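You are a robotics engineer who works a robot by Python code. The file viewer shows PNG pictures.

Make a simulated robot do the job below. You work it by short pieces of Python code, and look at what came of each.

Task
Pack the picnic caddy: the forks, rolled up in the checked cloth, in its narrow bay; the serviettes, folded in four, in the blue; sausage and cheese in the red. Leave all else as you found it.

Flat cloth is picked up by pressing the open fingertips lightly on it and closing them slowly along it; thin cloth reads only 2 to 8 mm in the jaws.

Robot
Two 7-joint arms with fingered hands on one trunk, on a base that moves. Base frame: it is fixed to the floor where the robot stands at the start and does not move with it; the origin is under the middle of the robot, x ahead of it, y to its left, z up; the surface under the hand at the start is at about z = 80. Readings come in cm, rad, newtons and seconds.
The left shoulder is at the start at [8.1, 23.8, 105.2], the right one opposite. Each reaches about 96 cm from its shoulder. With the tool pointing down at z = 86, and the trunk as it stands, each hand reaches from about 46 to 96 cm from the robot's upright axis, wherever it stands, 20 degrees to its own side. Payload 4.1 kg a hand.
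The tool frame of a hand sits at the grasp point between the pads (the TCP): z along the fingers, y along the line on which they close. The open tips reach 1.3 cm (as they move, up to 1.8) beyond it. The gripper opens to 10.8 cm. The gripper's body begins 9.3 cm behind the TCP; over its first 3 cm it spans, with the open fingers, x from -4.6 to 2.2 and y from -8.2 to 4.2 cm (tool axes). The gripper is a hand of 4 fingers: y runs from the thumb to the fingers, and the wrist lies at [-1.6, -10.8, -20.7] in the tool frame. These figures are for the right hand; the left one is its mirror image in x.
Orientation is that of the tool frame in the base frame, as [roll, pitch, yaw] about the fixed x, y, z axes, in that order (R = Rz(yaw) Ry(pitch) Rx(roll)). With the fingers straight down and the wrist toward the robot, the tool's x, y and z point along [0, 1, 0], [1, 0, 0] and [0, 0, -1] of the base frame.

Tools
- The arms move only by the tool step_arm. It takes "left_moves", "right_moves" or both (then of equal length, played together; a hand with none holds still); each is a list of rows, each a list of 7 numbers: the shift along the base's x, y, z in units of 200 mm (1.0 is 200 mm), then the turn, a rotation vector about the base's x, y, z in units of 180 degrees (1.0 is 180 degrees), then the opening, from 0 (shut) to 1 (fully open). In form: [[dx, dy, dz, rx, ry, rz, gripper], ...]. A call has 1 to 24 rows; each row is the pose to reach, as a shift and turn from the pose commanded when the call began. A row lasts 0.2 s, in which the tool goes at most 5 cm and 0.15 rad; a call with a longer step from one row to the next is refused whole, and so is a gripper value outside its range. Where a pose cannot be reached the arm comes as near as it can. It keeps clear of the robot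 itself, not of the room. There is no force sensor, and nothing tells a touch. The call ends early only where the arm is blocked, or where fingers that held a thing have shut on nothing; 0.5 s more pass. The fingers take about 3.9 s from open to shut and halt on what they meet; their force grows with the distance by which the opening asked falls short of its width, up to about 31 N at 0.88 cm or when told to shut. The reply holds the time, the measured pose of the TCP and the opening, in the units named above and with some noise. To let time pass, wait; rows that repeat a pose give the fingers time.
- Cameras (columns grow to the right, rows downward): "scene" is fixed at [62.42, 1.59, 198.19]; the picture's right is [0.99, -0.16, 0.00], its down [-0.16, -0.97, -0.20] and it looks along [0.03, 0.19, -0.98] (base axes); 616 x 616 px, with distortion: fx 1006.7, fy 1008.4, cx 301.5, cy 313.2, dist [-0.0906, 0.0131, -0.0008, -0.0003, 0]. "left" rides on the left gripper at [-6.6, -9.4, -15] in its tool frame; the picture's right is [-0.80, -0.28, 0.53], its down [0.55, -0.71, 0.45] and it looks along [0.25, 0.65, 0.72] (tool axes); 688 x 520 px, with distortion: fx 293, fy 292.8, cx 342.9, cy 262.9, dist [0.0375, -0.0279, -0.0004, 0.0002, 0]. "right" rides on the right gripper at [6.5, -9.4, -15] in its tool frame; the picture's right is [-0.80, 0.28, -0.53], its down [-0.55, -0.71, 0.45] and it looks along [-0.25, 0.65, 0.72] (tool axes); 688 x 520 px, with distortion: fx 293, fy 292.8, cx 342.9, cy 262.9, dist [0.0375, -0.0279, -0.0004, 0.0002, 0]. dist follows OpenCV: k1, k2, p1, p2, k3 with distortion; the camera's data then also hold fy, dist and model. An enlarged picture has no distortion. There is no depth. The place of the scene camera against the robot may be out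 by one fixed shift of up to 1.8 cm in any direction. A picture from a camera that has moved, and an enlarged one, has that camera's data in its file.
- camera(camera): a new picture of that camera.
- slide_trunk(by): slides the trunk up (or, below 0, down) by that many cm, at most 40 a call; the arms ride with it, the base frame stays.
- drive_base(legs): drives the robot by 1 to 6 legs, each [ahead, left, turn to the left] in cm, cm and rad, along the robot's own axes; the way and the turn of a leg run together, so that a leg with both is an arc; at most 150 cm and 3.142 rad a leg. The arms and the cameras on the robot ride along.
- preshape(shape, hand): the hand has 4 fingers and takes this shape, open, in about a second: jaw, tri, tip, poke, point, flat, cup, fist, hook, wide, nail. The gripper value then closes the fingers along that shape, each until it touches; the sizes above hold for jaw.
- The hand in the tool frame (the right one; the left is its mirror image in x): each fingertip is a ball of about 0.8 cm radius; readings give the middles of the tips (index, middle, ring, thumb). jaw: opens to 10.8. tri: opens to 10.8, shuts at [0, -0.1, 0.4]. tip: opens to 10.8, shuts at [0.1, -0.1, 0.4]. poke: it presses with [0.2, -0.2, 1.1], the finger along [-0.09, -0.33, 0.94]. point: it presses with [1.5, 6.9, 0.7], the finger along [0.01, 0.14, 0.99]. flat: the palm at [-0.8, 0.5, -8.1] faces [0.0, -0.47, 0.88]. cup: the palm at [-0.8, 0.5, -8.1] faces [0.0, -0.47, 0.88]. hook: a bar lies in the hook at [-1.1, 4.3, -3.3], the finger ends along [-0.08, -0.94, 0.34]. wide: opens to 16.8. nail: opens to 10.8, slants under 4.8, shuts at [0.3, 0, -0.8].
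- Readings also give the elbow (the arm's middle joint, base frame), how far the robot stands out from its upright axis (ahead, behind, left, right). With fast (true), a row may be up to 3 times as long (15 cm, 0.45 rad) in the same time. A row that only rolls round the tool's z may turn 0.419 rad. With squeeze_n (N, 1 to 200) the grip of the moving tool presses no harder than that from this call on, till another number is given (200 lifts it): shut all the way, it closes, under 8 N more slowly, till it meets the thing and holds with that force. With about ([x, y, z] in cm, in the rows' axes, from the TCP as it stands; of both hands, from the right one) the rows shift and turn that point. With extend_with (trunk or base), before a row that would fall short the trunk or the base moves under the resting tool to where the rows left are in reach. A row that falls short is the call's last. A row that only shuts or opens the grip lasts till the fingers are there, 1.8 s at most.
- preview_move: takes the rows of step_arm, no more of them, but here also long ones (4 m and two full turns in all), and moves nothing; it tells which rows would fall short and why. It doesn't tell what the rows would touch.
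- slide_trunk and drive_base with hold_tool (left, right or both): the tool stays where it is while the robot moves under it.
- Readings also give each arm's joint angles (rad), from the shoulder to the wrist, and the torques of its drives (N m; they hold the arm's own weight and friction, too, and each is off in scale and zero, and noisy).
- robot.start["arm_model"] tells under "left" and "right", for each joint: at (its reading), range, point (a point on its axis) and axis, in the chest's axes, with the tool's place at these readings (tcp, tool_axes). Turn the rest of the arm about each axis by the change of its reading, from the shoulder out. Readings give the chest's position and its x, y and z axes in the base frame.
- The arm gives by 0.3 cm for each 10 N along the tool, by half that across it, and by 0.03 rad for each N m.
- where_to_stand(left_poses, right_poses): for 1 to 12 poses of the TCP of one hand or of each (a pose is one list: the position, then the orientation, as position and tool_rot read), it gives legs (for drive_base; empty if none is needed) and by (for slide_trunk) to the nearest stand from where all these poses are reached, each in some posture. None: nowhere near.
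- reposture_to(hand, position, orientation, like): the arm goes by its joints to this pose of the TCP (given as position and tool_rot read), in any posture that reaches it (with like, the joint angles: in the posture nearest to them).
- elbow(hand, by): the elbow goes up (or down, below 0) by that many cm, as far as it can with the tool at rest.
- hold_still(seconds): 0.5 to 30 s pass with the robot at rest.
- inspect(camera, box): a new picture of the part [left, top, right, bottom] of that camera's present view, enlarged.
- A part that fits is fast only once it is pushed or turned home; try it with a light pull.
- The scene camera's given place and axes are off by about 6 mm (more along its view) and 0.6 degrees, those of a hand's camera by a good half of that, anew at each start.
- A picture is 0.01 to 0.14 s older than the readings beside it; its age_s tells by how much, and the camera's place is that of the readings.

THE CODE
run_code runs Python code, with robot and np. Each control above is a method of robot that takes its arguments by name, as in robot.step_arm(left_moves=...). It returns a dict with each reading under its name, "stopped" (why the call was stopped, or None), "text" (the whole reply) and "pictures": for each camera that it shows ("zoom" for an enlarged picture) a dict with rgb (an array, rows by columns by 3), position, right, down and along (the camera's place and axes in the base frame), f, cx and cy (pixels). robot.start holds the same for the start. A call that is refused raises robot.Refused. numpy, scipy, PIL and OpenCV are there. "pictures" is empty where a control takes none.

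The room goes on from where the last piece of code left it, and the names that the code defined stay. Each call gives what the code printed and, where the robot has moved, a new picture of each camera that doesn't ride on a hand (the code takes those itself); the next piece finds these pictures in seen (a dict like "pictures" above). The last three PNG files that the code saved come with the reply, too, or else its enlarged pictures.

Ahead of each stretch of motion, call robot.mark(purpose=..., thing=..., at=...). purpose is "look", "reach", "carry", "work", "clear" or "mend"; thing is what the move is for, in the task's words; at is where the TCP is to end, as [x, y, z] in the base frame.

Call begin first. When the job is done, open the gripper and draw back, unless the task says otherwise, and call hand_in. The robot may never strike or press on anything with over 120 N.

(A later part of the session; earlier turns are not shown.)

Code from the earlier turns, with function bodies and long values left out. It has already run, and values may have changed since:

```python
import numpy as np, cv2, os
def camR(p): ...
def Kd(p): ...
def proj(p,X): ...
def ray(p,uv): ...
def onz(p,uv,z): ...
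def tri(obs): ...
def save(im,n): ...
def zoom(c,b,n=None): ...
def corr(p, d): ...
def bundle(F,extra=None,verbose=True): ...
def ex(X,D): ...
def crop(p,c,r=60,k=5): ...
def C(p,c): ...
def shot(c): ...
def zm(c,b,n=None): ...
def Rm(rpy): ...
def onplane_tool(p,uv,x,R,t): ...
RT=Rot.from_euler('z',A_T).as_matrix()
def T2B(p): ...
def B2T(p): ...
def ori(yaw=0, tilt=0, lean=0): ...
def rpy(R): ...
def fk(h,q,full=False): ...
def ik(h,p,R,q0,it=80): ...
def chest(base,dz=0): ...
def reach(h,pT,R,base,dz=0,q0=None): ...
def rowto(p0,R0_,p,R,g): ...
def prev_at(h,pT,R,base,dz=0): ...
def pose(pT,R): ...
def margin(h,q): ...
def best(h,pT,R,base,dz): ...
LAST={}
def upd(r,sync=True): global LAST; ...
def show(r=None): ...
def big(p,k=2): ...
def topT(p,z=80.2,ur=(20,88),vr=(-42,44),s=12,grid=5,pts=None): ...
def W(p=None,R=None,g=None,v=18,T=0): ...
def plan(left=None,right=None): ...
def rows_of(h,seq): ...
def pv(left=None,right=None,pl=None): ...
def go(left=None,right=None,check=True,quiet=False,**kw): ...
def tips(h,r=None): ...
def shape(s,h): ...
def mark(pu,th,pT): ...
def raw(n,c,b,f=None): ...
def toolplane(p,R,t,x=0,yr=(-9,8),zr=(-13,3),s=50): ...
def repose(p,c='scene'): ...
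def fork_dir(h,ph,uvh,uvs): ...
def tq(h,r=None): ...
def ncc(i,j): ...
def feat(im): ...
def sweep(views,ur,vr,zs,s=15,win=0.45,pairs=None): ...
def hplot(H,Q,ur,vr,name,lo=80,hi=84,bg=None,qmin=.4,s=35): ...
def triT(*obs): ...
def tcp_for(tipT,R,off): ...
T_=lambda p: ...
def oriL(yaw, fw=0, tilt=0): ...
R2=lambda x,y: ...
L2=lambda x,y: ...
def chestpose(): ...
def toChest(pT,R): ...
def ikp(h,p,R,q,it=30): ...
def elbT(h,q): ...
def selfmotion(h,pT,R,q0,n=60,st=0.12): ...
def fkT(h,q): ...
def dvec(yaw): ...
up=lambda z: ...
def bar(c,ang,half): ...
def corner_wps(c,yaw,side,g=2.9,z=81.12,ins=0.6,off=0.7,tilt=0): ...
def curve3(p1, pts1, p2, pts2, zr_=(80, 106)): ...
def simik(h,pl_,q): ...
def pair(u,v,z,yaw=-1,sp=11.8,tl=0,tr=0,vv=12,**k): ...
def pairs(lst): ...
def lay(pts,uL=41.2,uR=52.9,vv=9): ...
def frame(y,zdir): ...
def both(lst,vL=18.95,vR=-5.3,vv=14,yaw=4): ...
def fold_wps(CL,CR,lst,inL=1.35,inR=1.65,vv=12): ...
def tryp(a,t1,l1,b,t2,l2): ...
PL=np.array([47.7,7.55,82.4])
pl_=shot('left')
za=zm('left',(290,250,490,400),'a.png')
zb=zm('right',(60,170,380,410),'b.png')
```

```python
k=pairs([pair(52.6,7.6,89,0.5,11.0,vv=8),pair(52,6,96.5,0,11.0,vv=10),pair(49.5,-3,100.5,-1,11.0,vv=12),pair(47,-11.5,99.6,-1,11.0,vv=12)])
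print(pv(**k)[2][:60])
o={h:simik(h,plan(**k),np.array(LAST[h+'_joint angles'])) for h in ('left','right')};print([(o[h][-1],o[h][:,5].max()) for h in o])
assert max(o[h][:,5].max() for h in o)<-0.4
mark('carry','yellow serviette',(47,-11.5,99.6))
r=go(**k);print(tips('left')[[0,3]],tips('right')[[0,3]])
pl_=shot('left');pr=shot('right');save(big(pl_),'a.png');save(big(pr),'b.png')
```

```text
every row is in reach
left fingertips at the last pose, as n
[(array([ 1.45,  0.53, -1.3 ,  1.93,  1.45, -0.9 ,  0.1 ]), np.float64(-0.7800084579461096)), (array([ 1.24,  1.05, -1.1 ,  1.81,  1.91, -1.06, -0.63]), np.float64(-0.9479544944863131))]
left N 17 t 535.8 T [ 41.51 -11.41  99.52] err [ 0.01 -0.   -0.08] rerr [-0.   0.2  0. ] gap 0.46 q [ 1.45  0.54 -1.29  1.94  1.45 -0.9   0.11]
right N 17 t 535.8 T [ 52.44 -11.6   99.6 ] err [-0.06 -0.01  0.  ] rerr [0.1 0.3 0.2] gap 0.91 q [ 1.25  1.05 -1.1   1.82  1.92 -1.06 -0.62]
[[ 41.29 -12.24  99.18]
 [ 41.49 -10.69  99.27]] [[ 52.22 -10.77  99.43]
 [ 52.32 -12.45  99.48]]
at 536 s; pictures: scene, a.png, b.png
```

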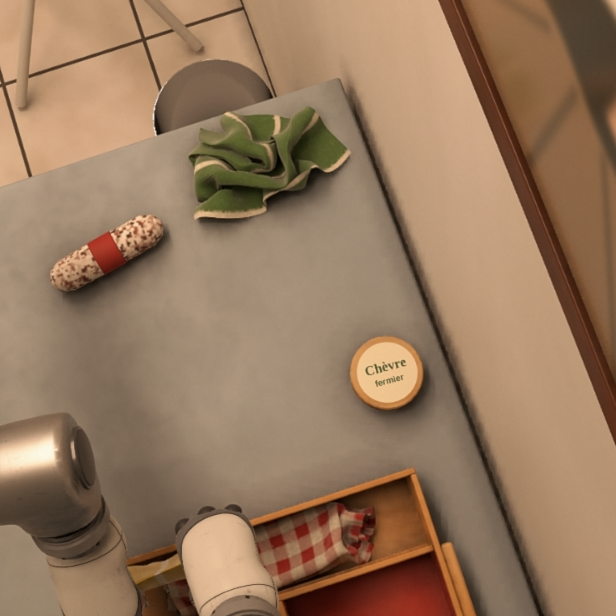

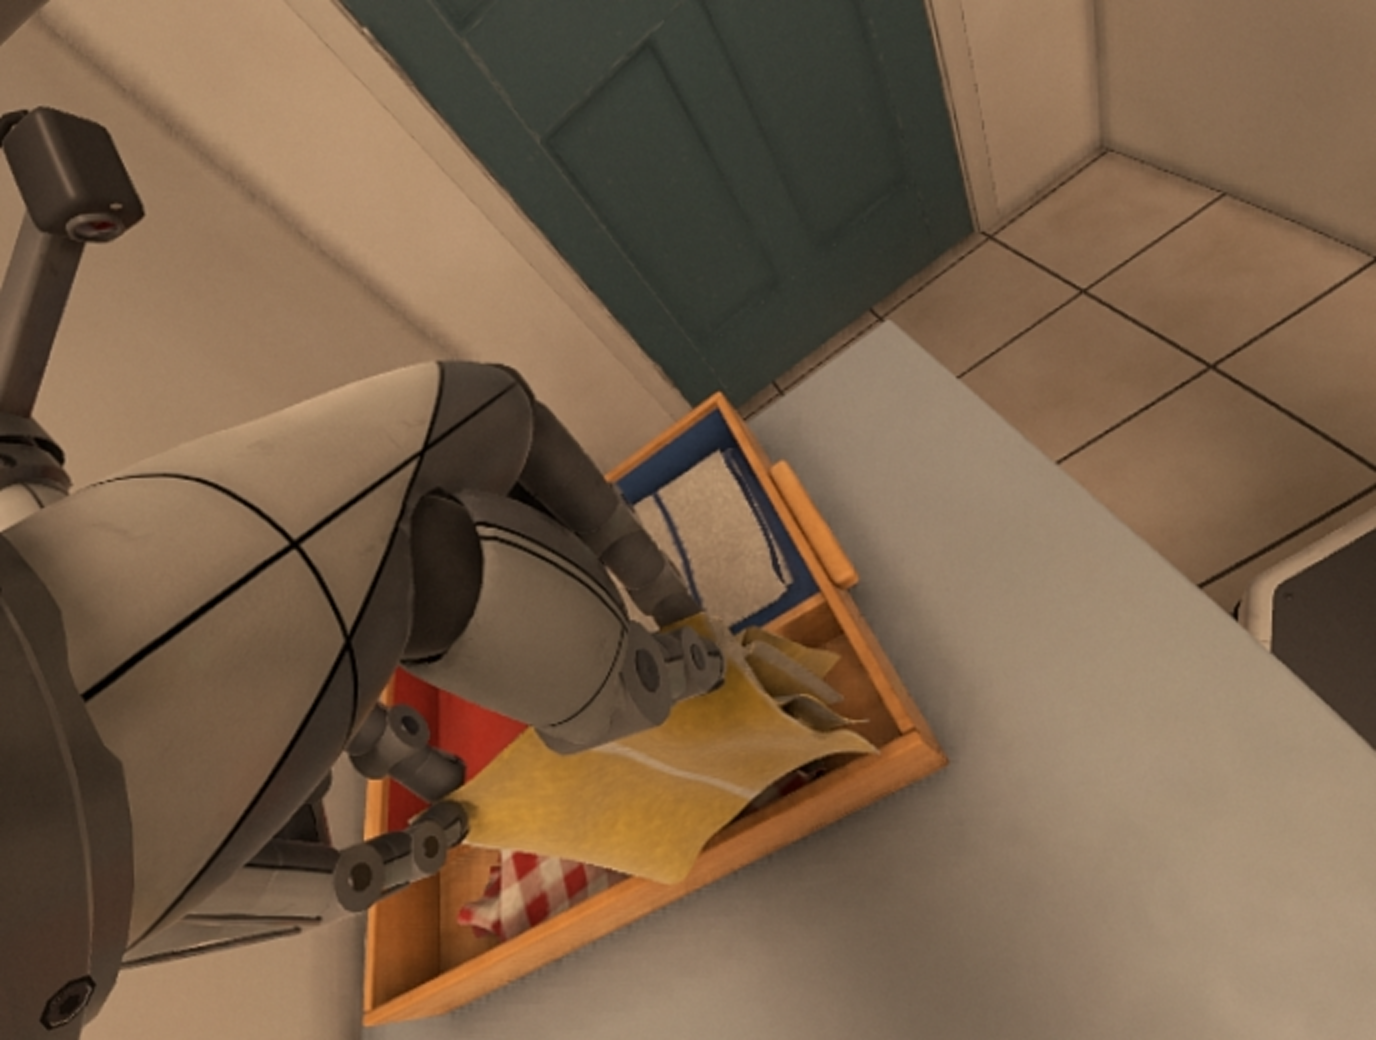

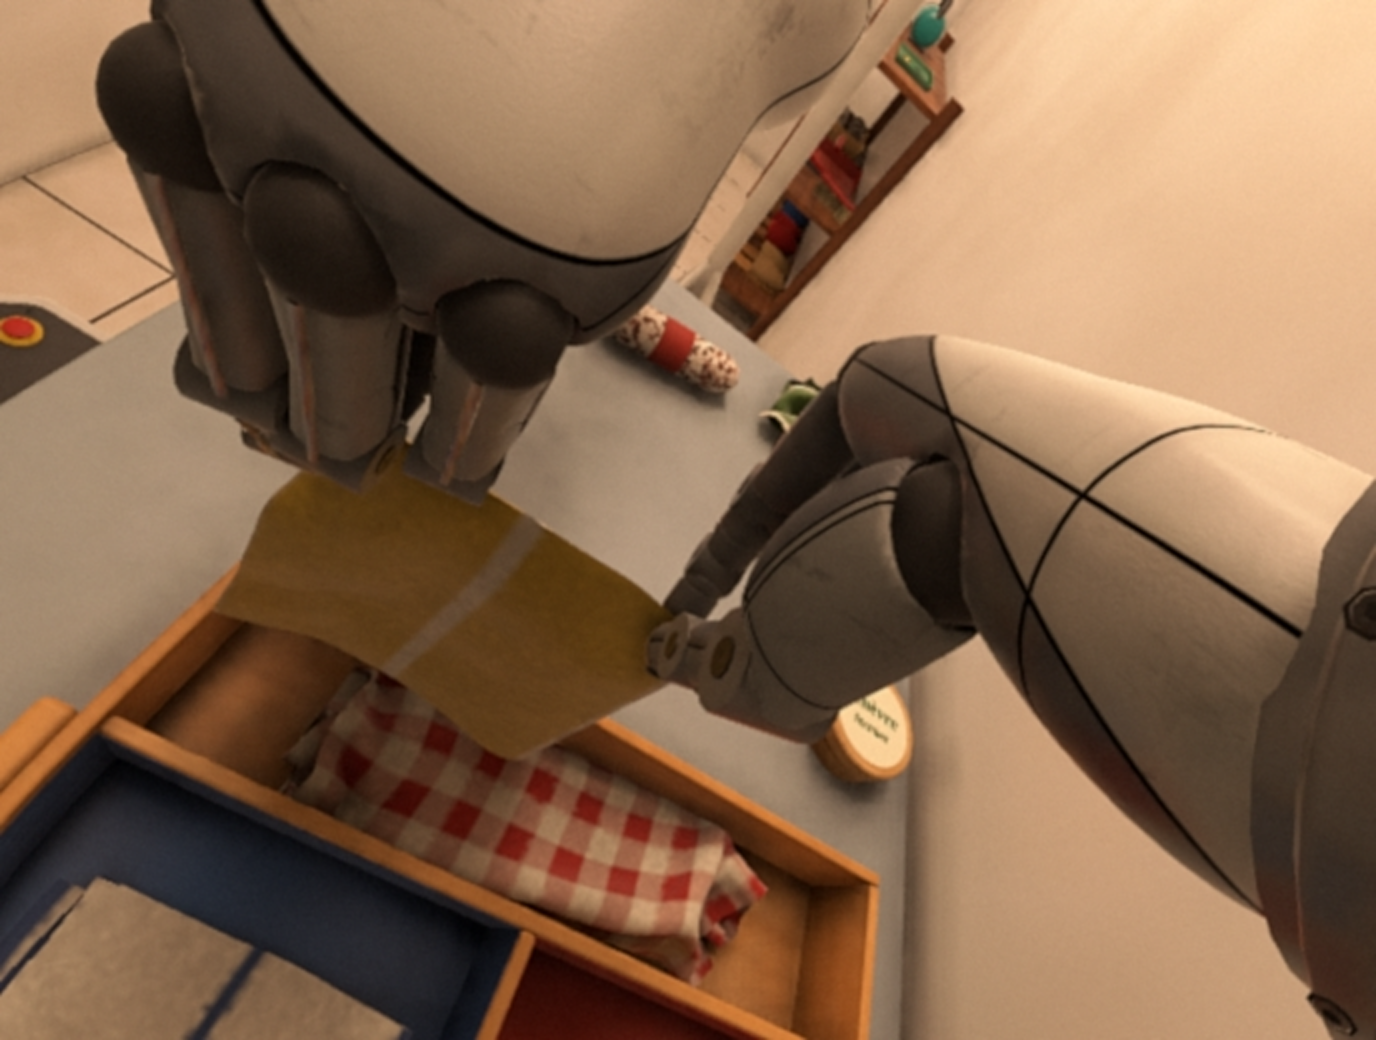

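```python
print('near right flap',triT((pl_,(419,329)),(pr,(109,306))))
def onv(p,uv,v):
    o=B2T(np.array(p['position']));q=B2T(onz(p,uv,80));t=(v-o[1])/(q[1]-o[1]);return (o+t*(q-o)).round(1)
for v in (-12,-13,-14): print(v,onv(pr,(258.5,378.5),v),onv(pr,(195,338),v))
for v in (-9,-10,-11): print(v,onv(pl_,(440,376),v),onv(pl_,(339,441),v))
```

```text
near right flap (array([ 39.31, -13.79,  87.91]), [0.18, 0.18])
-12 [ 53.2 -12.   81.7] [ 45.5 -12.   84.1]
-13 [ 52.4 -13.   85.3] [ 45.6 -13.   87.5]
-14 [ 51.6 -14.   88.9] [ 45.6 -14.   90.8]
-9 [39.7 -9.  88.8] [52.1 -9.  85.8]
-10 [ 40.4 -10.   85.1] [ 54.6 -10.   81.7]
-11 [ 41.  -11.   81.4] [ 57.  -11.   77.6]
at 536 s; pictures: none, as the robot has not moved
```

```python
k=lay([(-15.2,97.7,0,0),(-21.5,95.7,0,0),(-25.6,93.0,0,0),(-29.0,90.2,0,0),(-31.2,88.0,0,0)],uL=42.1,uR=53.1)
print(pv(**k)[2][:60])
mark('carry','yellow serviette into the blue bay',(53.1,-31.2,88))
r=go(**k);print(tips('left')[[0,3]],tips('right')[[0,3]])
pl_=shot('left');pr=shot('right');save(big(pl_),'a.png');save(big(pr),'b.png')
```

```text
every row is in reach
left fingertips at the last pose, as n
left N 14 t 540.1 T [ 42.08 -31.16  87.92] err [-0.02  0.04 -0.08] rerr [0.1 0.2 0. ] gap 0.46 q [ 1.46 -0.04 -1.43  1.26  1.42 -0.76 -0.02]
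right N 14 t 540.1 T [ 53.05 -31.2   88.04] err [-0.05 -0.    0.04] rerr [ 0.2 -0.   0.2] gap 0.91 q [ 0.98  1.19 -1.05  1.54  2.06 -1.14 -1.19]
[[ 41.86 -32.    87.58]
 [ 42.05 -30.45  87.67]] [[ 52.83 -30.37  87.87]
 [ 52.94 -32.05  87.92]]
at 540 s; pictures: scene, a.png, b.png
```

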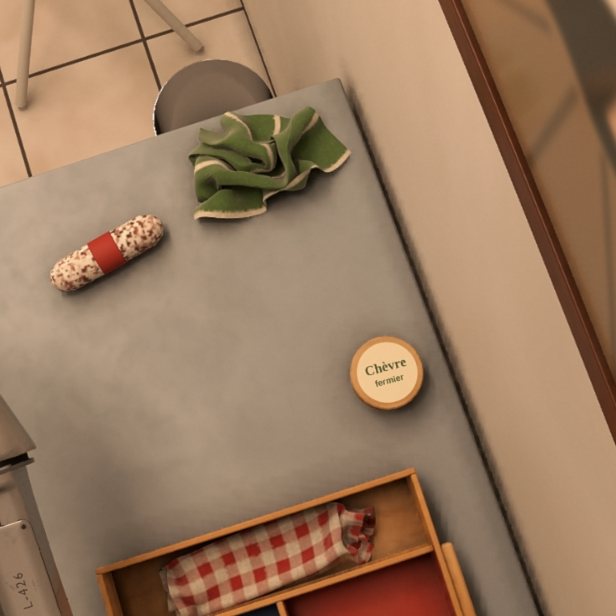

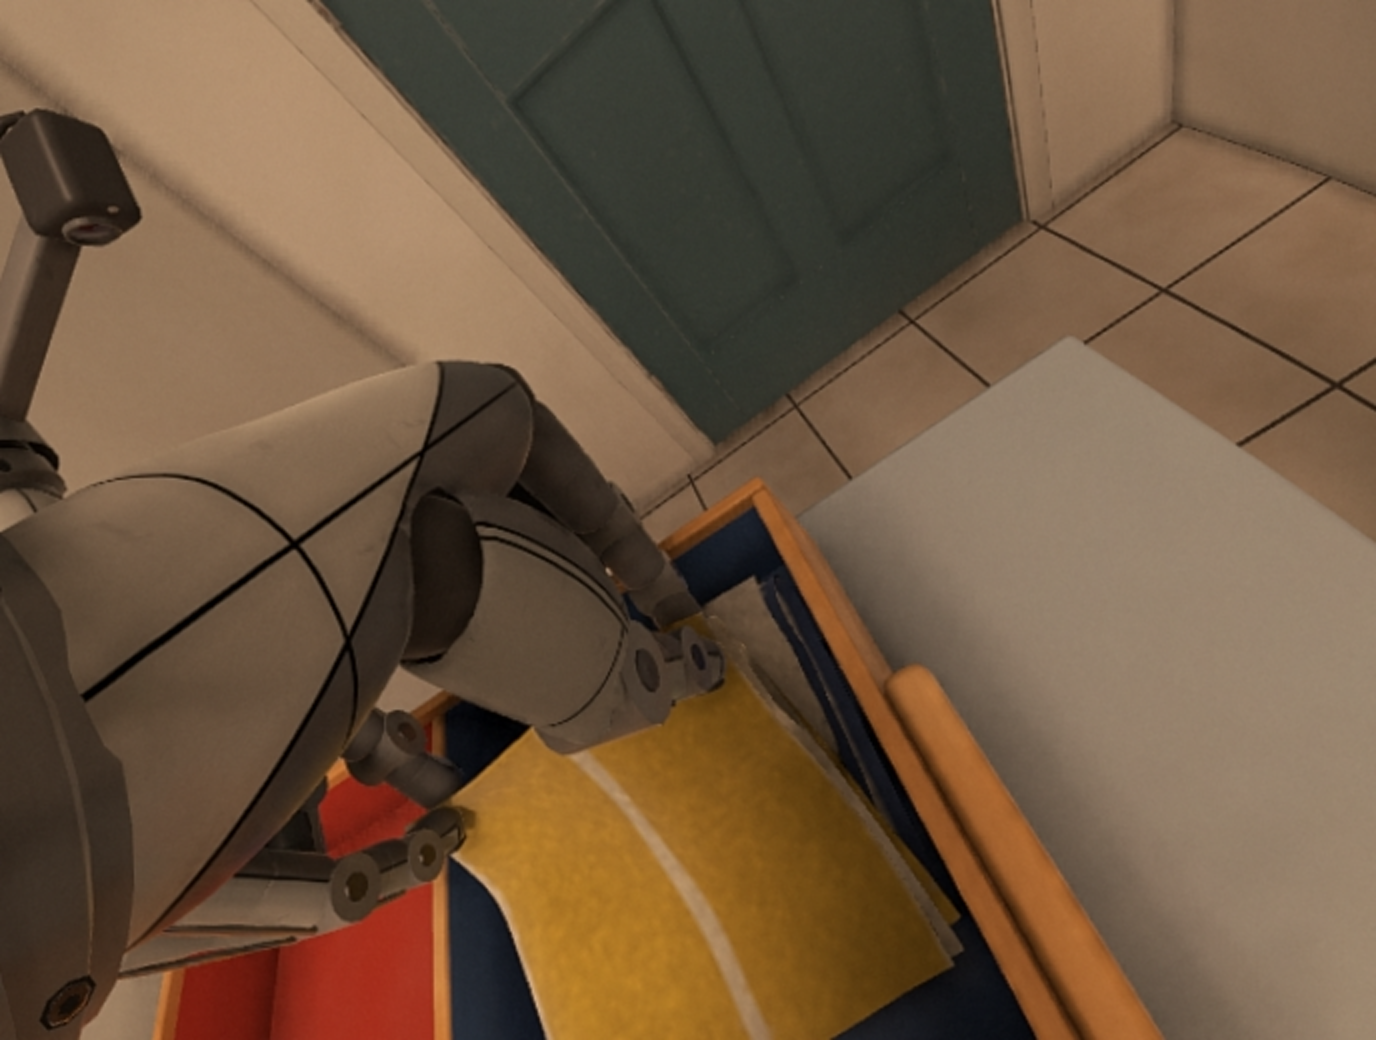

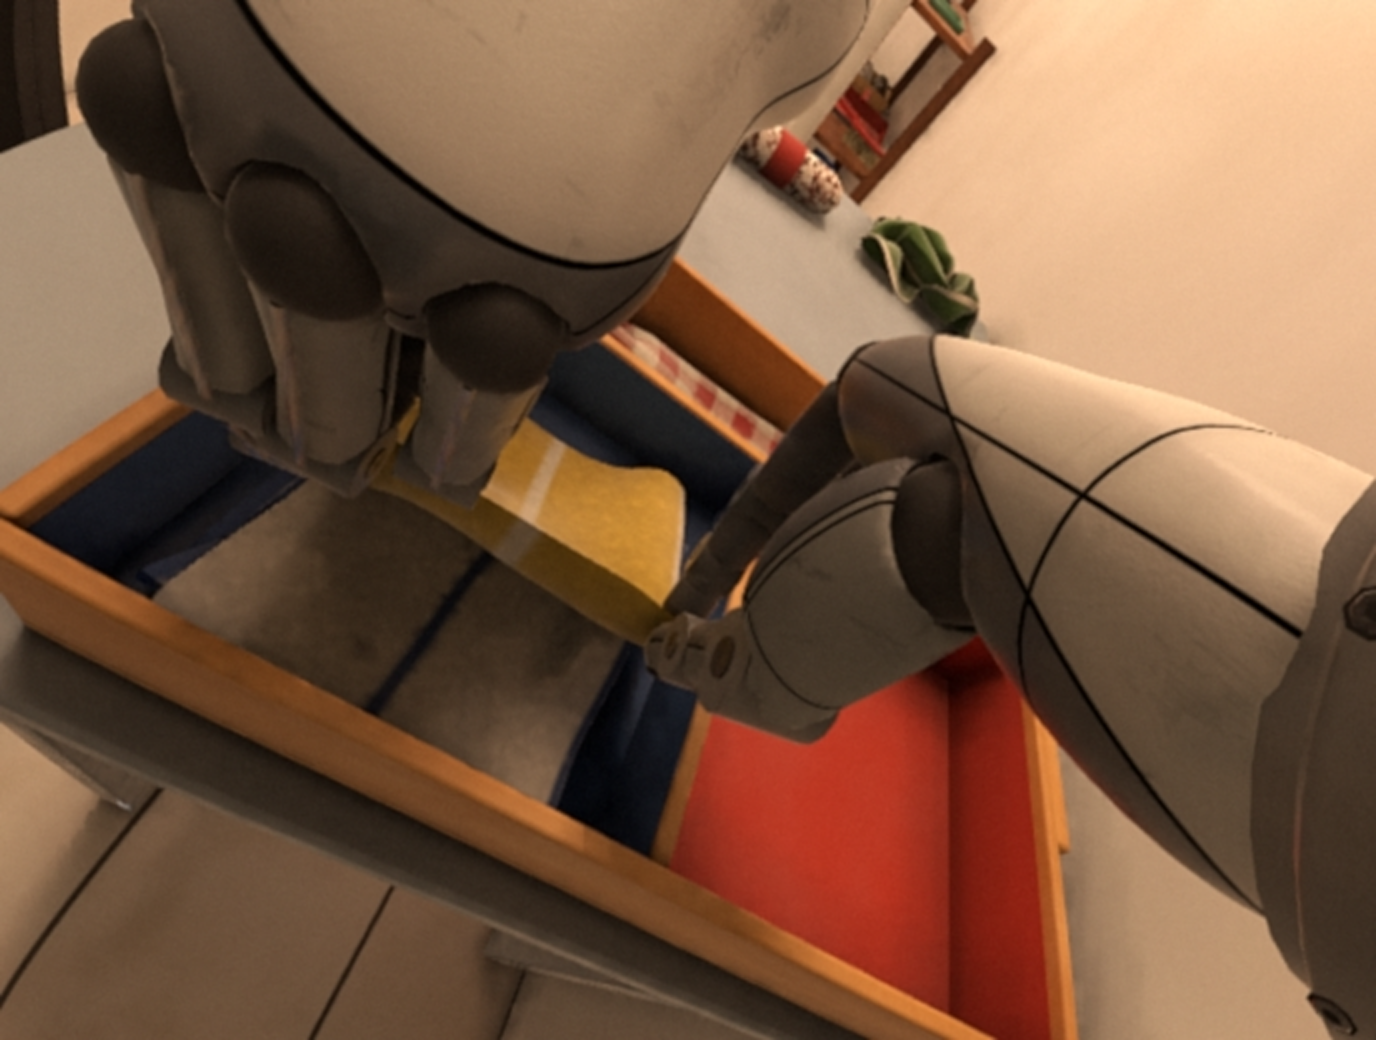

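```python
for z in (82,82.5,83): print(z,[B2T(onz(pl_,np.array(q)/2,z)).round(1) for q in [(953,965),(960,917),(835,1038),(760,1036)]],[B2T(onz(pr,np.array(q)/2,z)).round(1) for q in [(682,478),(615,466),(555,440)]])
print('white far crease', B2T(onz(pl_,(755/2,577/2),82.5)))
print('rim near corner',B2T(onz(pl_,(755/2,497/2),86.35)),'div',B2T(onz(pr,(750/2,462/2),86.35)))
```

```text
82 [array([ 40.5, -21.8,  82. ]), array([ 39.7, -22.7,  82. ]), array([ 44.5, -21.4,  82. ]), array([ 46.8, -22.1,  82. ])] [array([ 52.7, -19.1,  82. ]), array([ 49.4, -21.1,  82. ]), array([ 46.4, -21.9,  82. ])]
82.5 [array([ 40.4, -21.8,  82.5]), array([ 39.6, -22.7,  82.5]), array([ 44.3, -21.4,  82.5]), array([ 46.5, -22.1,  82.5])] [array([ 52.6, -19.6,  82.5]), array([ 49.3, -21.6,  82.5]), array([ 46.4, -22.4,  82.5])]
83 [array([ 40.3, -21.8,  83. ]), array([ 39.5, -22.7,  83. ]), array([ 44.1, -21.4,  83. ]), array([ 46.3, -22.1,  83. ])] [array([ 52.4, -20.2,  83. ]), array([ 49.2, -22.1,  83. ]), array([ 46.4, -22.8,  83. ])]
white far crease [ 40.48 -35.63  82.5 ]
rim near corner [ 38.23 -35.99  86.35] div [ 54.15 -20.14  86.35]
at 540 s; pictures: none, as the robot has not moved
```

```python
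mark('carry','yellow serviette into the blue bay',(53.1,-31.7,85.2))
k=lay([(-31.7,85.2,0,0)],uL=42.1,uR=53.1,vv=4)
for h in k: k[h].append(W(None,None,1.7,T=1.0))
r=go(**k)
mark('clear','yellow serviette',(53.1,-31,94))
r=go(left=[W((42.1,-31.8,88.5),None,2.0,v=6),W((42.1,-29,95),None,2.2,v=12)],right=[W((53.1,-31.8,88.5),None,2.0,v=6),W((54,-29.5,95),None,2.2,v=12)])
pl_=shot('left');pr=shot('right');save(big(pl_),'a.png');save(big(pr),'b.png')
```

```text
left N 10 t 544.2 T [ 42.09 -31.67  85.16] err [-0.01  0.03 -0.04] rerr [-0.   0.1 -0.1] gap 1.6 q [ 1.47 -0.08 -1.5   1.2   1.47 -0.69 -0.05]
right N 10 t 544.2 T [ 53.11 -31.75  85.22] err [ 0.01 -0.05  0.02] rerr [ 0.1 -0.1  0.2] gap 1.67 q [ 0.94  1.16 -1.05  1.5   2.05 -1.12 -1.23]
left N 7 t 546.0 T [ 42.1  -29.    95.01] err [-0.   -0.    0.01] rerr [-0.   0.  -0.1] gap 2.07 q [ 1.61  0.08 -1.44  1.42  1.52 -0.76  0.07]
right N 7 t 546.0 T [ 54.03 -29.51  95.01] err [ 0.03 -0.01  0.01] rerr [ 0.1 -0.   0.2] gap 2.07 q [ 1.08  1.22 -1.03  1.58  2.09 -1.2  -1.09]
at 546 s; pictures: scene, a.png, b.png
```

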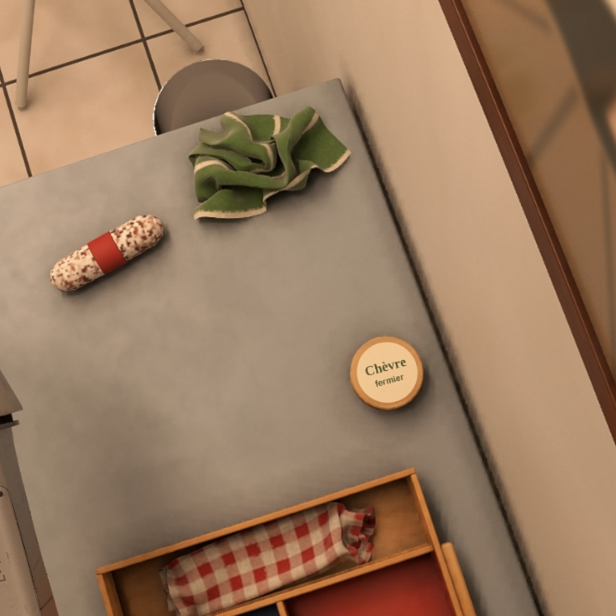

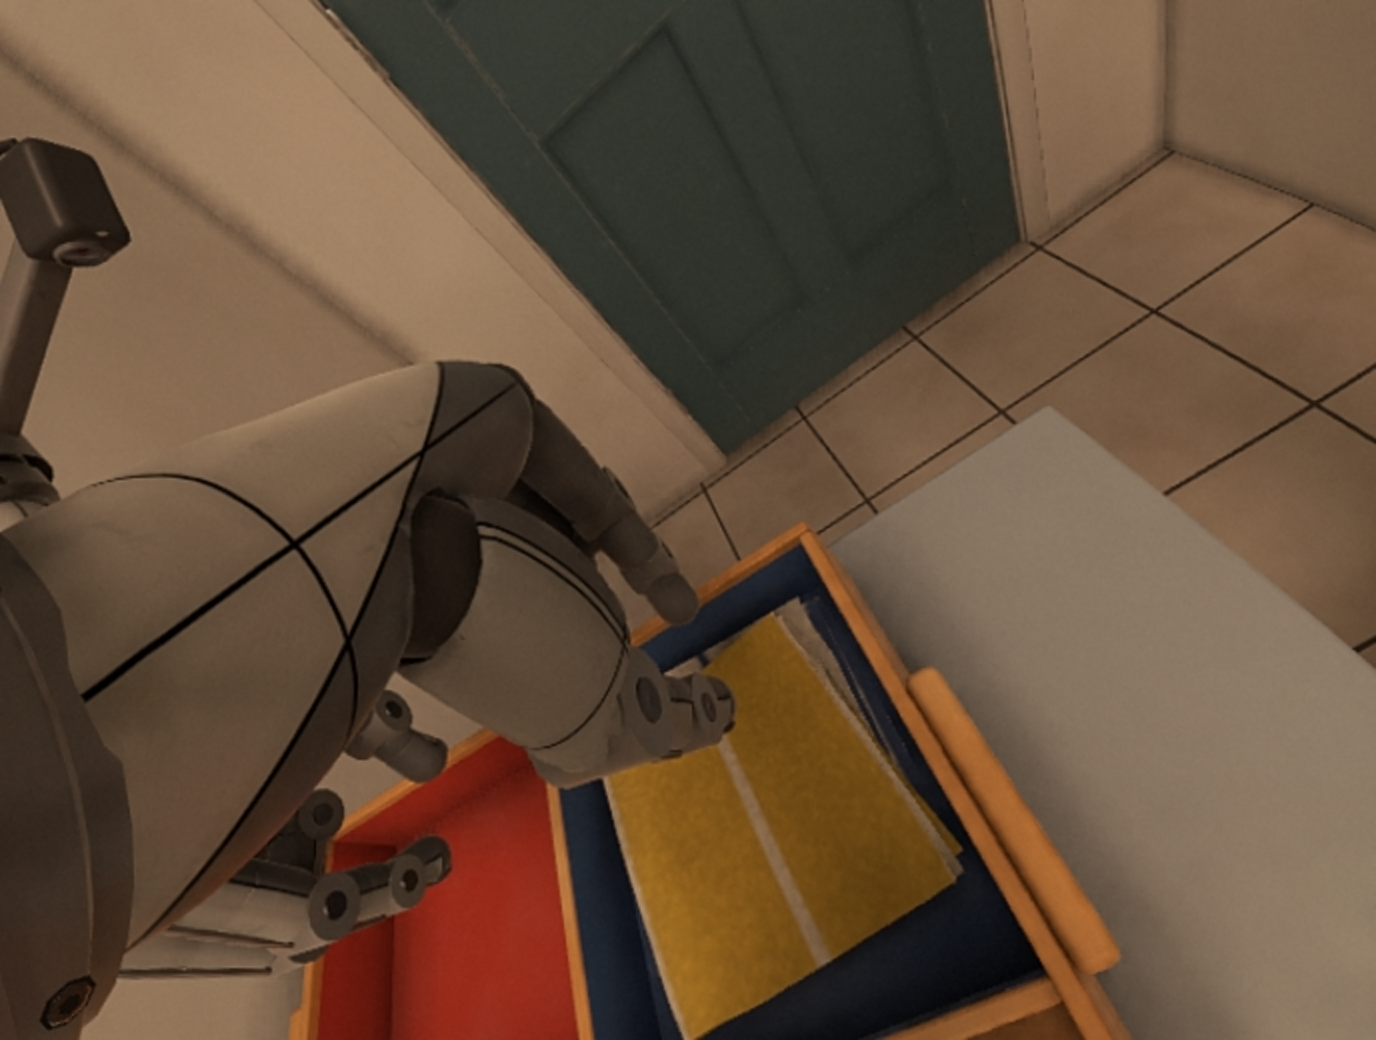

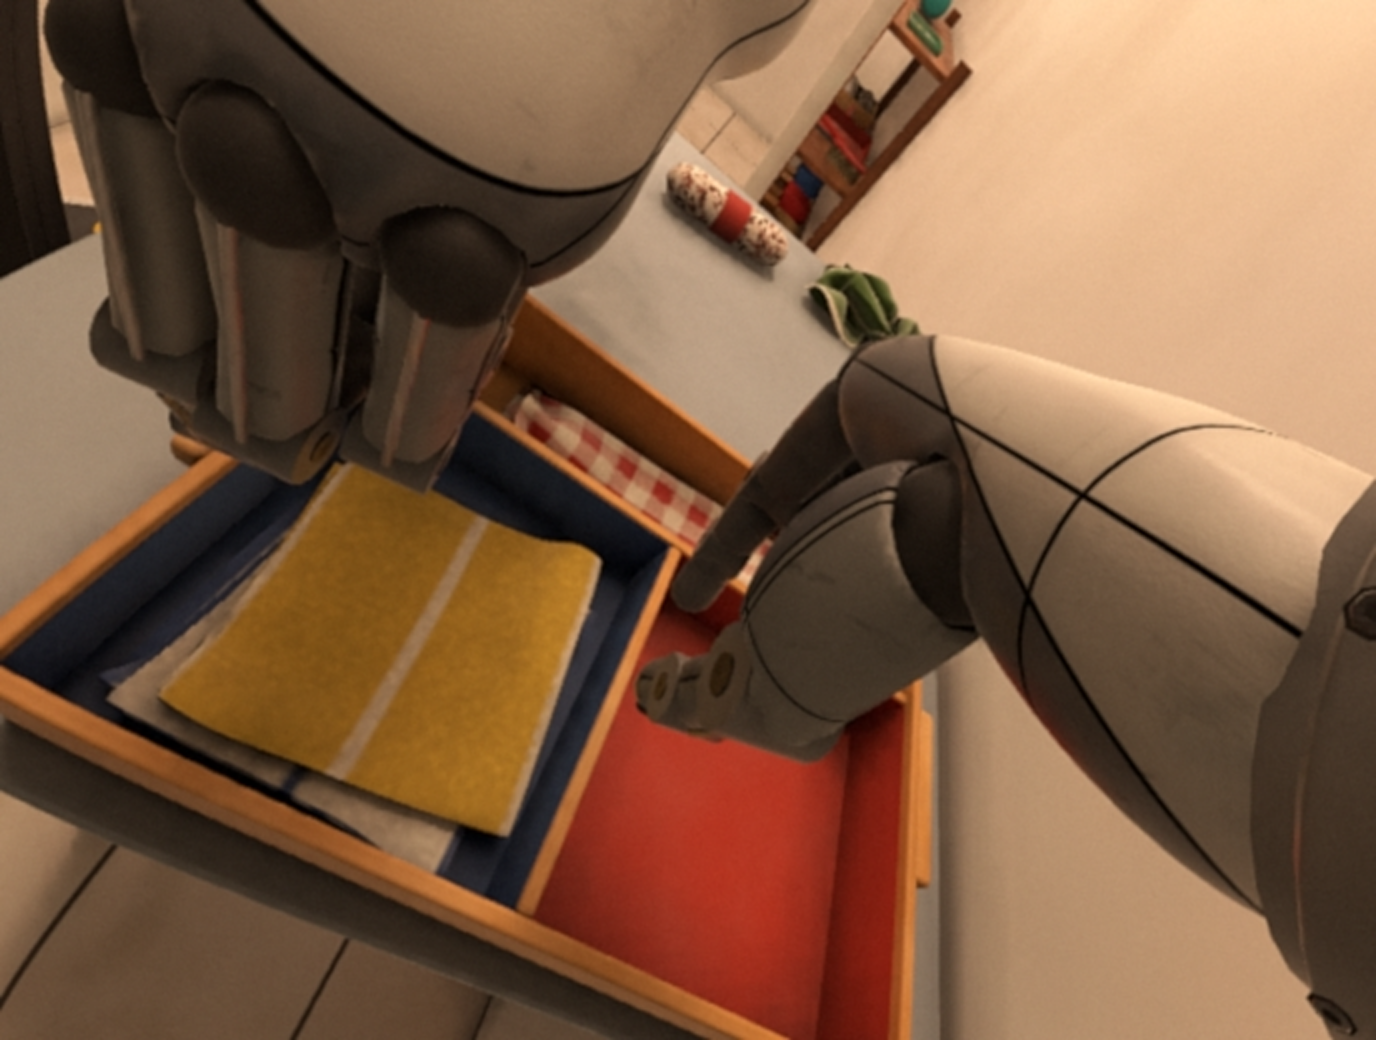

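```python
h2=lambda q:(q[0]/2,q[1]/2)
print('near crease',triT((pl_,h2((776,613))),(pr,h2((162,695)))))
print('stripe end',triT((pl_,h2((821,962))),(pr,h2((482,519)))))
print('far free',triT((pl_,h2((690,1038))),(pr,h2((598,556)))))
print('far crease',B2T(onz(pr,h2((507,835)),83.5)))
zg=zm('scene',(180,90,360,235),'a.png')
zg2=zm('scene',(180,165,290,235),'b.png')
zr=zm('right',(390,118,480,186),'c.png')
```

```text
near crease (array([ 41.6 , -34.98,  83.7 ]), [0.12, 0.12])
stripe end (array([ 46.69, -21.5 ,  82.09]), [0.22, 0.22])
far free (array([ 52.62, -20.83,  83.74]), [0.02, 0.02])
far crease [ 54.48 -34.44  83.5 ]
at 546 s; pictures: a.png, b.png, c.png
```

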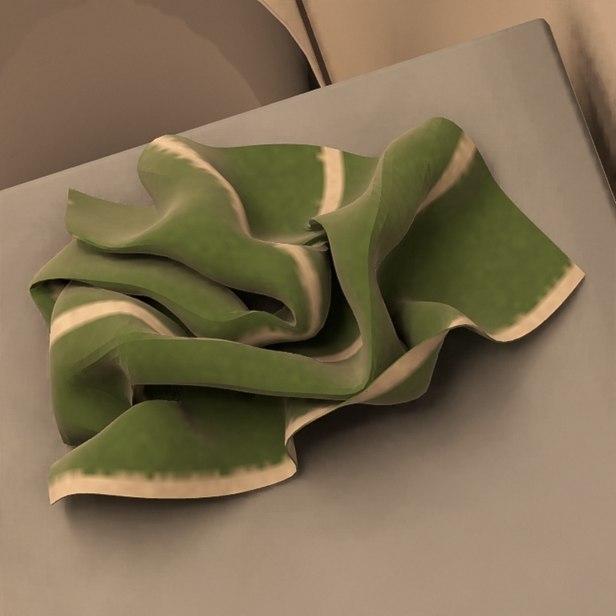

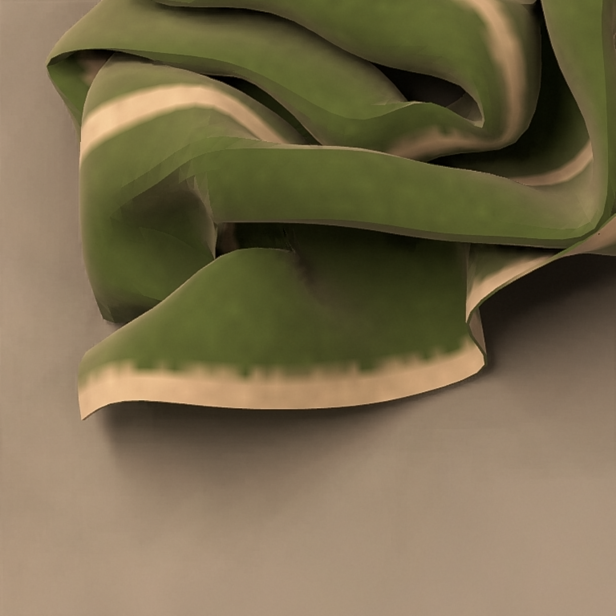

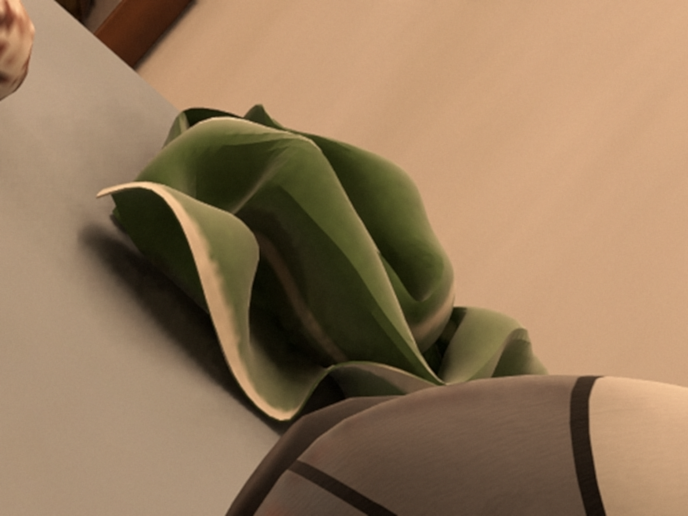

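```python
print('E',triT((zg2,(82,420)),(zr,(97,196))))
print('cream edge',curve3(zg2,[(95,408),(115,402),(150,403),(200,407),(260,409),(330,405),(400,395),(460,380),(485,365)],zr,[(97,196),(110,191),(135,187),(158,193),(178,215),(195,260),(213,320),(235,375),(262,410),(288,421)],(79.5,88)))
print('side edge',curve3(zg2,[(80,390),(82,362),(100,343),(140,315),(180,285),(215,258),(250,248),(290,250)],zr,[(97,196),(105,187),(135,181),(160,184),(200,200),(235,215),(255,237),(259,260)],(79.5,88)))
print('other cream corner',B2T(onz(zg,(584,277),80.5)))
print('left corner',B2T(onz(zg,(69,189),84)))
show()
```

```text
E (array([60.56, 26.5 , 81.33]), [0.17, 0.17])
cream edge [[61.08 26.29 82.41  0.36]
 [61.52 26.19 82.68  0.31]
 [62.22 25.9  82.77  0.08]
 [63.21 25.58 82.44  0.35]
 [64.43 25.3  81.84  0.23]
 [65.91 25.12 81.09  0.47]
 [67.45 25.01 80.52  0.43]
 [68.79 24.89 80.61  0.28]
 [69.42 25.05 80.55  9.64]]
side edge [[60.89 26.86 82.14  0.21]
 [61.12 27.48 82.02  0.18]
 [61.62 27.69 82.23  0.1 ]
 [62.62 27.91 82.53  0.45]
 [63.64 28.22 82.71  0.09]
 [64.54 28.54 82.74  0.3 ]
 [65.32 28.56 82.59  0.36]
 [66.14 28.35 82.26 11.83]]
other cream corner [81.58 28.65 80.5 ]
left corner [64.86 36.43 84.  ]
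t 546.0 stopped None base [-10.26, 1.27, 0.178] chest z 120.82
left T [ 42.1  -29.    95.01] rot [-3.142, 0.0, 0.15] gap 2.07 q [ 1.61  0.08 -1.44  1.42  1.52 -0.76  0.07] elbow [ 36.  15. 121.]
right T [ 54.03 -29.51  95.01] rot [3.14, 0.0, -2.986] gap 2.07 q [ 1.08  1.22 -1.03  1.58  2.09 -1.2  -1.09] elbow [ 23. -51. 120.]
at 546 s; pictures: none, as the robot has not moved
```

```python
print([j['range'] for j in robot.start['arm_model']['left']['joints']] if isinstance(robot.start['arm_model']['left'],dict) and 'joints' in robot.start['arm_model']['left'] else robot.start['arm_model']['left'])
for yw,tl in [(75,35),(60,35),(60,25),(45,30)]:
    ww=[W((46,-12,99),ori(-55,0),2.4),W((55,12,95),ori(10,5),2.4),W((60,22,87),ori(yw,tl),2.4),W((61.9,26.7,82.5),v=6)]
    o=simik('left',plan(ww,None),np.array(LAST['left_joint angles']))
    print(yw,tl,pv(left=ww)[2][:150].replace('\n',' '),o[-1],o[:,5].max())
```

```text
{'at': [0.50789, 1.07826, -0.00873, 2.30279, 1.03952, -1.79682, 0.77615], 'range': [[-1.15192, 2.96706], [-0.40143, 2.56563], [-2.56563, 2.56563], [0.03491, 2.51327], [-2.86234, 2.86234], [-2.00713, 2.00713], [-3.00197, 3.00197]], 'point': [[6.6, 16.47, 0.07], [7.66, 23.75, 0.34], [11.65, 33.57, -4.08], [23.74, 56.01, -12.94], [30.82, 50.51, -6.53], [43.84, 39.86, 9.7], [47.17, 39.86, 5.33]], 'axis': [[0.0011, -0.9551, -0.2964], [0.872, -0.1441, 0.4678], [-0.3478, -0.8549, 0.3849], [0.3369, -0.4971, -0.7996], [-0.4184, 0.6817, -0.6002], [-0.5565, -0.7146, -0.4238], [-0.6058, -0.0001, 0.7956]], 'slides': [False, False, False, False, False, False, False], 'tcp': [54.76, 38.24, -10.94], 'tool_axes': [[-0.0012, 1.0, -0.0009], [1.0, 0.0012, 0.005], [0.005, -0.0009, -1.0]]}
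75 35 every row is in reach left fingertips at the last pose, as now bent (base frame): [[56.8, 38.4, 83.2], [55.3, 33.6, 86.4], [53.5, 32.9, 86.9], [56.3,  [ 1.17  0.36 -1.7   1.15  0.61 -2.01  2.46] -0.7308666427743915
60 35 every row is in reach left fingertips at the last pose, as now bent (base frame): [[57.2, 38.3, 83.2], [54.6, 34.0, 86.4], [52.6, 33.9, 86.9], [55.9,  [ 1.16  0.5  -1.74  1.39  0.43 -1.92  2.41] -0.7308949793681722
60 25 every row is in reach left fingertips at the last pose, as now bent (base frame): [[57.3, 38.4, 82.8], [54.8, 34.7, 86.9], [52.9, 34.6, 87.5], [55.9,  [ 1.16  0.56 -1.66  1.47  0.51 -1.84  2.38] -0.7308320099072074
45 30 every row is in reach left fingertips at the last pose, as now bent (base frame): [[57.6, 38.1, 83.0], [54.1, 34.9, 86.7], [52.2, 35.3, 87.2], [55.5,  [ 1.14  0.65 -1.75  1.59  0.27 -1.73  2.32] -0.7307838259309164
at 546 s; pictures: scene
```

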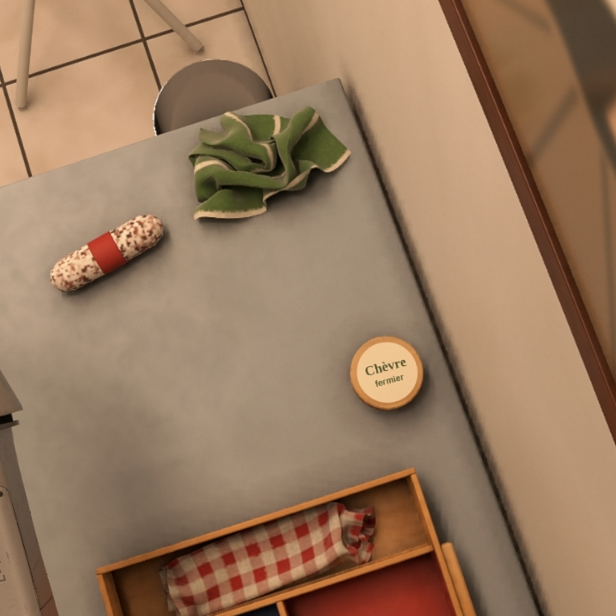

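```python
Rg=ori(60,32);zt=RT.T@Rg[:,2];yt=RT.T@Rg[:,1]
Cg=np.array([62.0,26.75,82.55]);G=Cg-0.35*zt
H=G-2.6*dvec(60)+up(2.2)
Lw=[W((45,-13,99),ori(-52,0),2.4,v=22),W((53,9,96),ori(8,6),2.4,v=22),W(H+np.array([-1,-2.2,2.5]),ori(54,29),2.4),W(H,Rg,v=8)]
Rw=[W((54,-27,96),ori(84)),W((53,-21,96.5),ori(70)),W((52,-17,96),ori(58),2.2),W()]
print(H,pv(Lw,Rw)[2][:60])
o={h:simik(h,plan(Lw,Rw),np.array(LAST[h+'_joint angles'])) for h in ('left','right')};print([(o[h][-1],o[h][:,5].max(),o[h][:,5].min()) for h in o])
assert max(o[h][:,5].max() for h in o)<-0.4
mark('reach','green serviette corner',G)
r=go(Lw,Rw);print(tips('left'))
pl_=shot('left');c=proj(pl_,T2B(Cg));print(c)
za=zm('left',(c[0]-90,c[1]-60,c[0]+90,c[1]+75),'a.png')
zg2=zm('scene',(170,165,280,275),'b.png')
print(proj(za,T2B(Cg)),proj(za,T2B(np.array([60.56,26.5,81.33]))))
```

```text
[60.61 24.34 85.05] every row is in reach
left fingertips at the last pose, as n
[(array([ 1.18,  0.51, -1.69,  1.5 ,  0.47, -1.99,  2.4 ]), np.float64(-0.730388863640785), np.float64(-1.990093752825315)), (array([ 1.15,  1.22, -1.22,  2.04,  1.44, -0.79,  0.08]), np.float64(-0.7857295824639229), np.float64(-1.1973655921943376))]
left N 28 t 552.7 T [60.53 24.46 85.11] err [-0.08  0.12  0.06] rerr [ 0.  -0.   0.1] gap 2.26 q [ 1.18  0.52 -1.68  1.52  0.47 -2.01  2.41]
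right N 28 t 552.7 T [ 51.97 -17.02  96.04] err [-0.03 -0.02  0.04] rerr [0.1 0.2 0.2] gap 2.07 q [ 1.13  1.23 -1.2   2.05  1.45 -0.79  0.07]
[[61.48 26.04 85.73]
 [58.19 22.26 89.23]
 [56.38 22.4  89.79]
 [59.73 23.17 83.81]]
[366.36 326.68]
[345.95 233.08] [336.33 335.18]
at 553 s; pictures: scene, a.png, b.png
```

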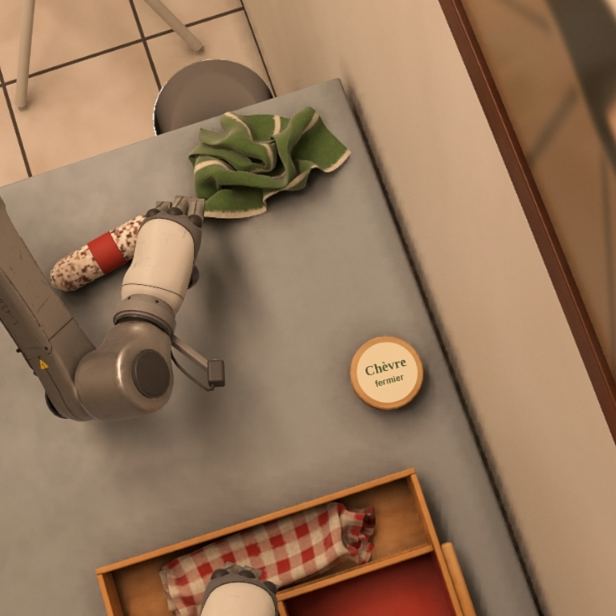

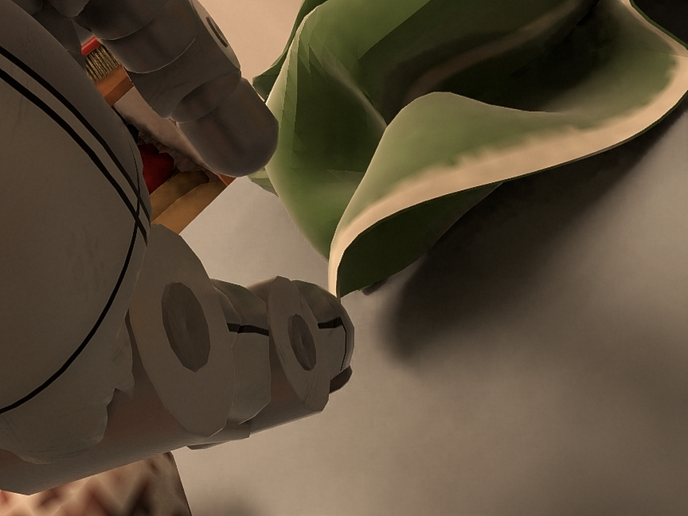

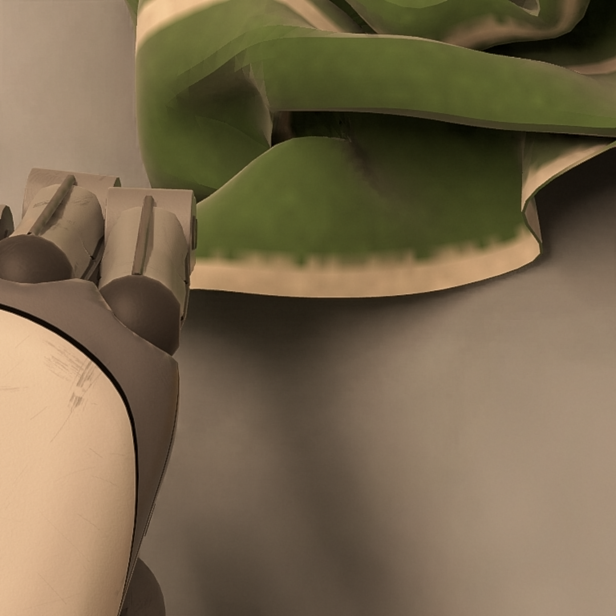

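```python
zo=zm('scene',(180,165,290,235))
print('E',triT((zo,(82,420)),(za,(340,298))))
print('cream edge',curve3(zo,[(88,413),(95,408),(115,402),(150,403),(200,407),(260,409),(330,405),(400,395)],za,[(340,298),(338,275),(345,252),(362,230),(390,213),(440,196),(500,181),(560,165),(620,147),(660,122),(688,95)],(79.5,88)))
print('side edge',curve3(za,[(355,291),(380,280),(420,258),(460,220),(500,184)],zo,[(82,420),(80,370),(90,340),(105,320),(130,315),(200,300)],(79.5,88)))
```

```text
E (array([60.88, 26.22, 82.01]), [0.15, 0.15])
cream edge [[60.9  26.38 81.93  8.24]
 [61.08 26.45 81.87  0.21]
 [61.52 26.26 82.47  0.13]
 [62.22 25.9  82.77  0.47]
 [63.21 25.55 82.53  0.3 ]
 [64.43 25.28 81.9   0.61]
 [65.92 25.13 81.06  0.63]
 [67.46 25.06 80.37  0.31]]
side edge [[61.71 28.6  80.46  0.58]
 [62.3  28.79 80.1   0.13]
 [63.29 28.77 79.77  0.6 ]
 [64.46 28.5  79.86 22.1 ]
 [65.5  27.94 80.1  74.58]]
at 553 s; pictures: 941_zoom.png
```

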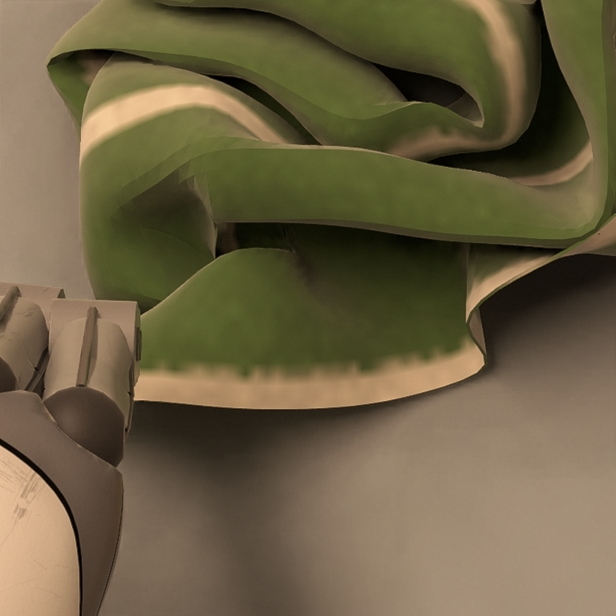

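```python
Cg=np.array([62.2,26.7,82.55]);G=Cg-0.35*zt;d60=dvec(62)
ww=[W(G-1.0*d60+up(0.1),None,2.4,v=5),W(G+0.6*d60-up(0.15),v=3),W(G+up(0.15),None,0.3,T=1.4),W(None,None,0,T=.5)]
mark('reach','green serviette corner',G)
r=go(left=ww);print(tips('left'))
pl_=shot('left');c=proj(pl_,T2B(Cg))
za=zm('left',(c[0]-90,c[1]-70,c[0]+90,c[1]+65),'a.png')
pr=shot('right');c=proj(pr,T2B(Cg));print(c)
zb=zm('right',(c[0]-50,c[1]-38,c[0]+50,c[1]+38),'b.png')
```

```text
left N 16 t 557.5 T [62.08 26.63 82.98] err [-0.03  0.09 -0.02] rerr [-0.1  0.1  0.1] gap 0.47 q [ 1.16  0.52 -1.7   1.43  0.44 -1.92  2.39]
[[62.57 26.95 83.12]
 [59.49 23.98 88.19]
 [57.62 24.35 88.76]
 [62.04 26.26 82.64]]
[306.86 103.88]
at 558 s; pictures: scene, a.png, b.png
```

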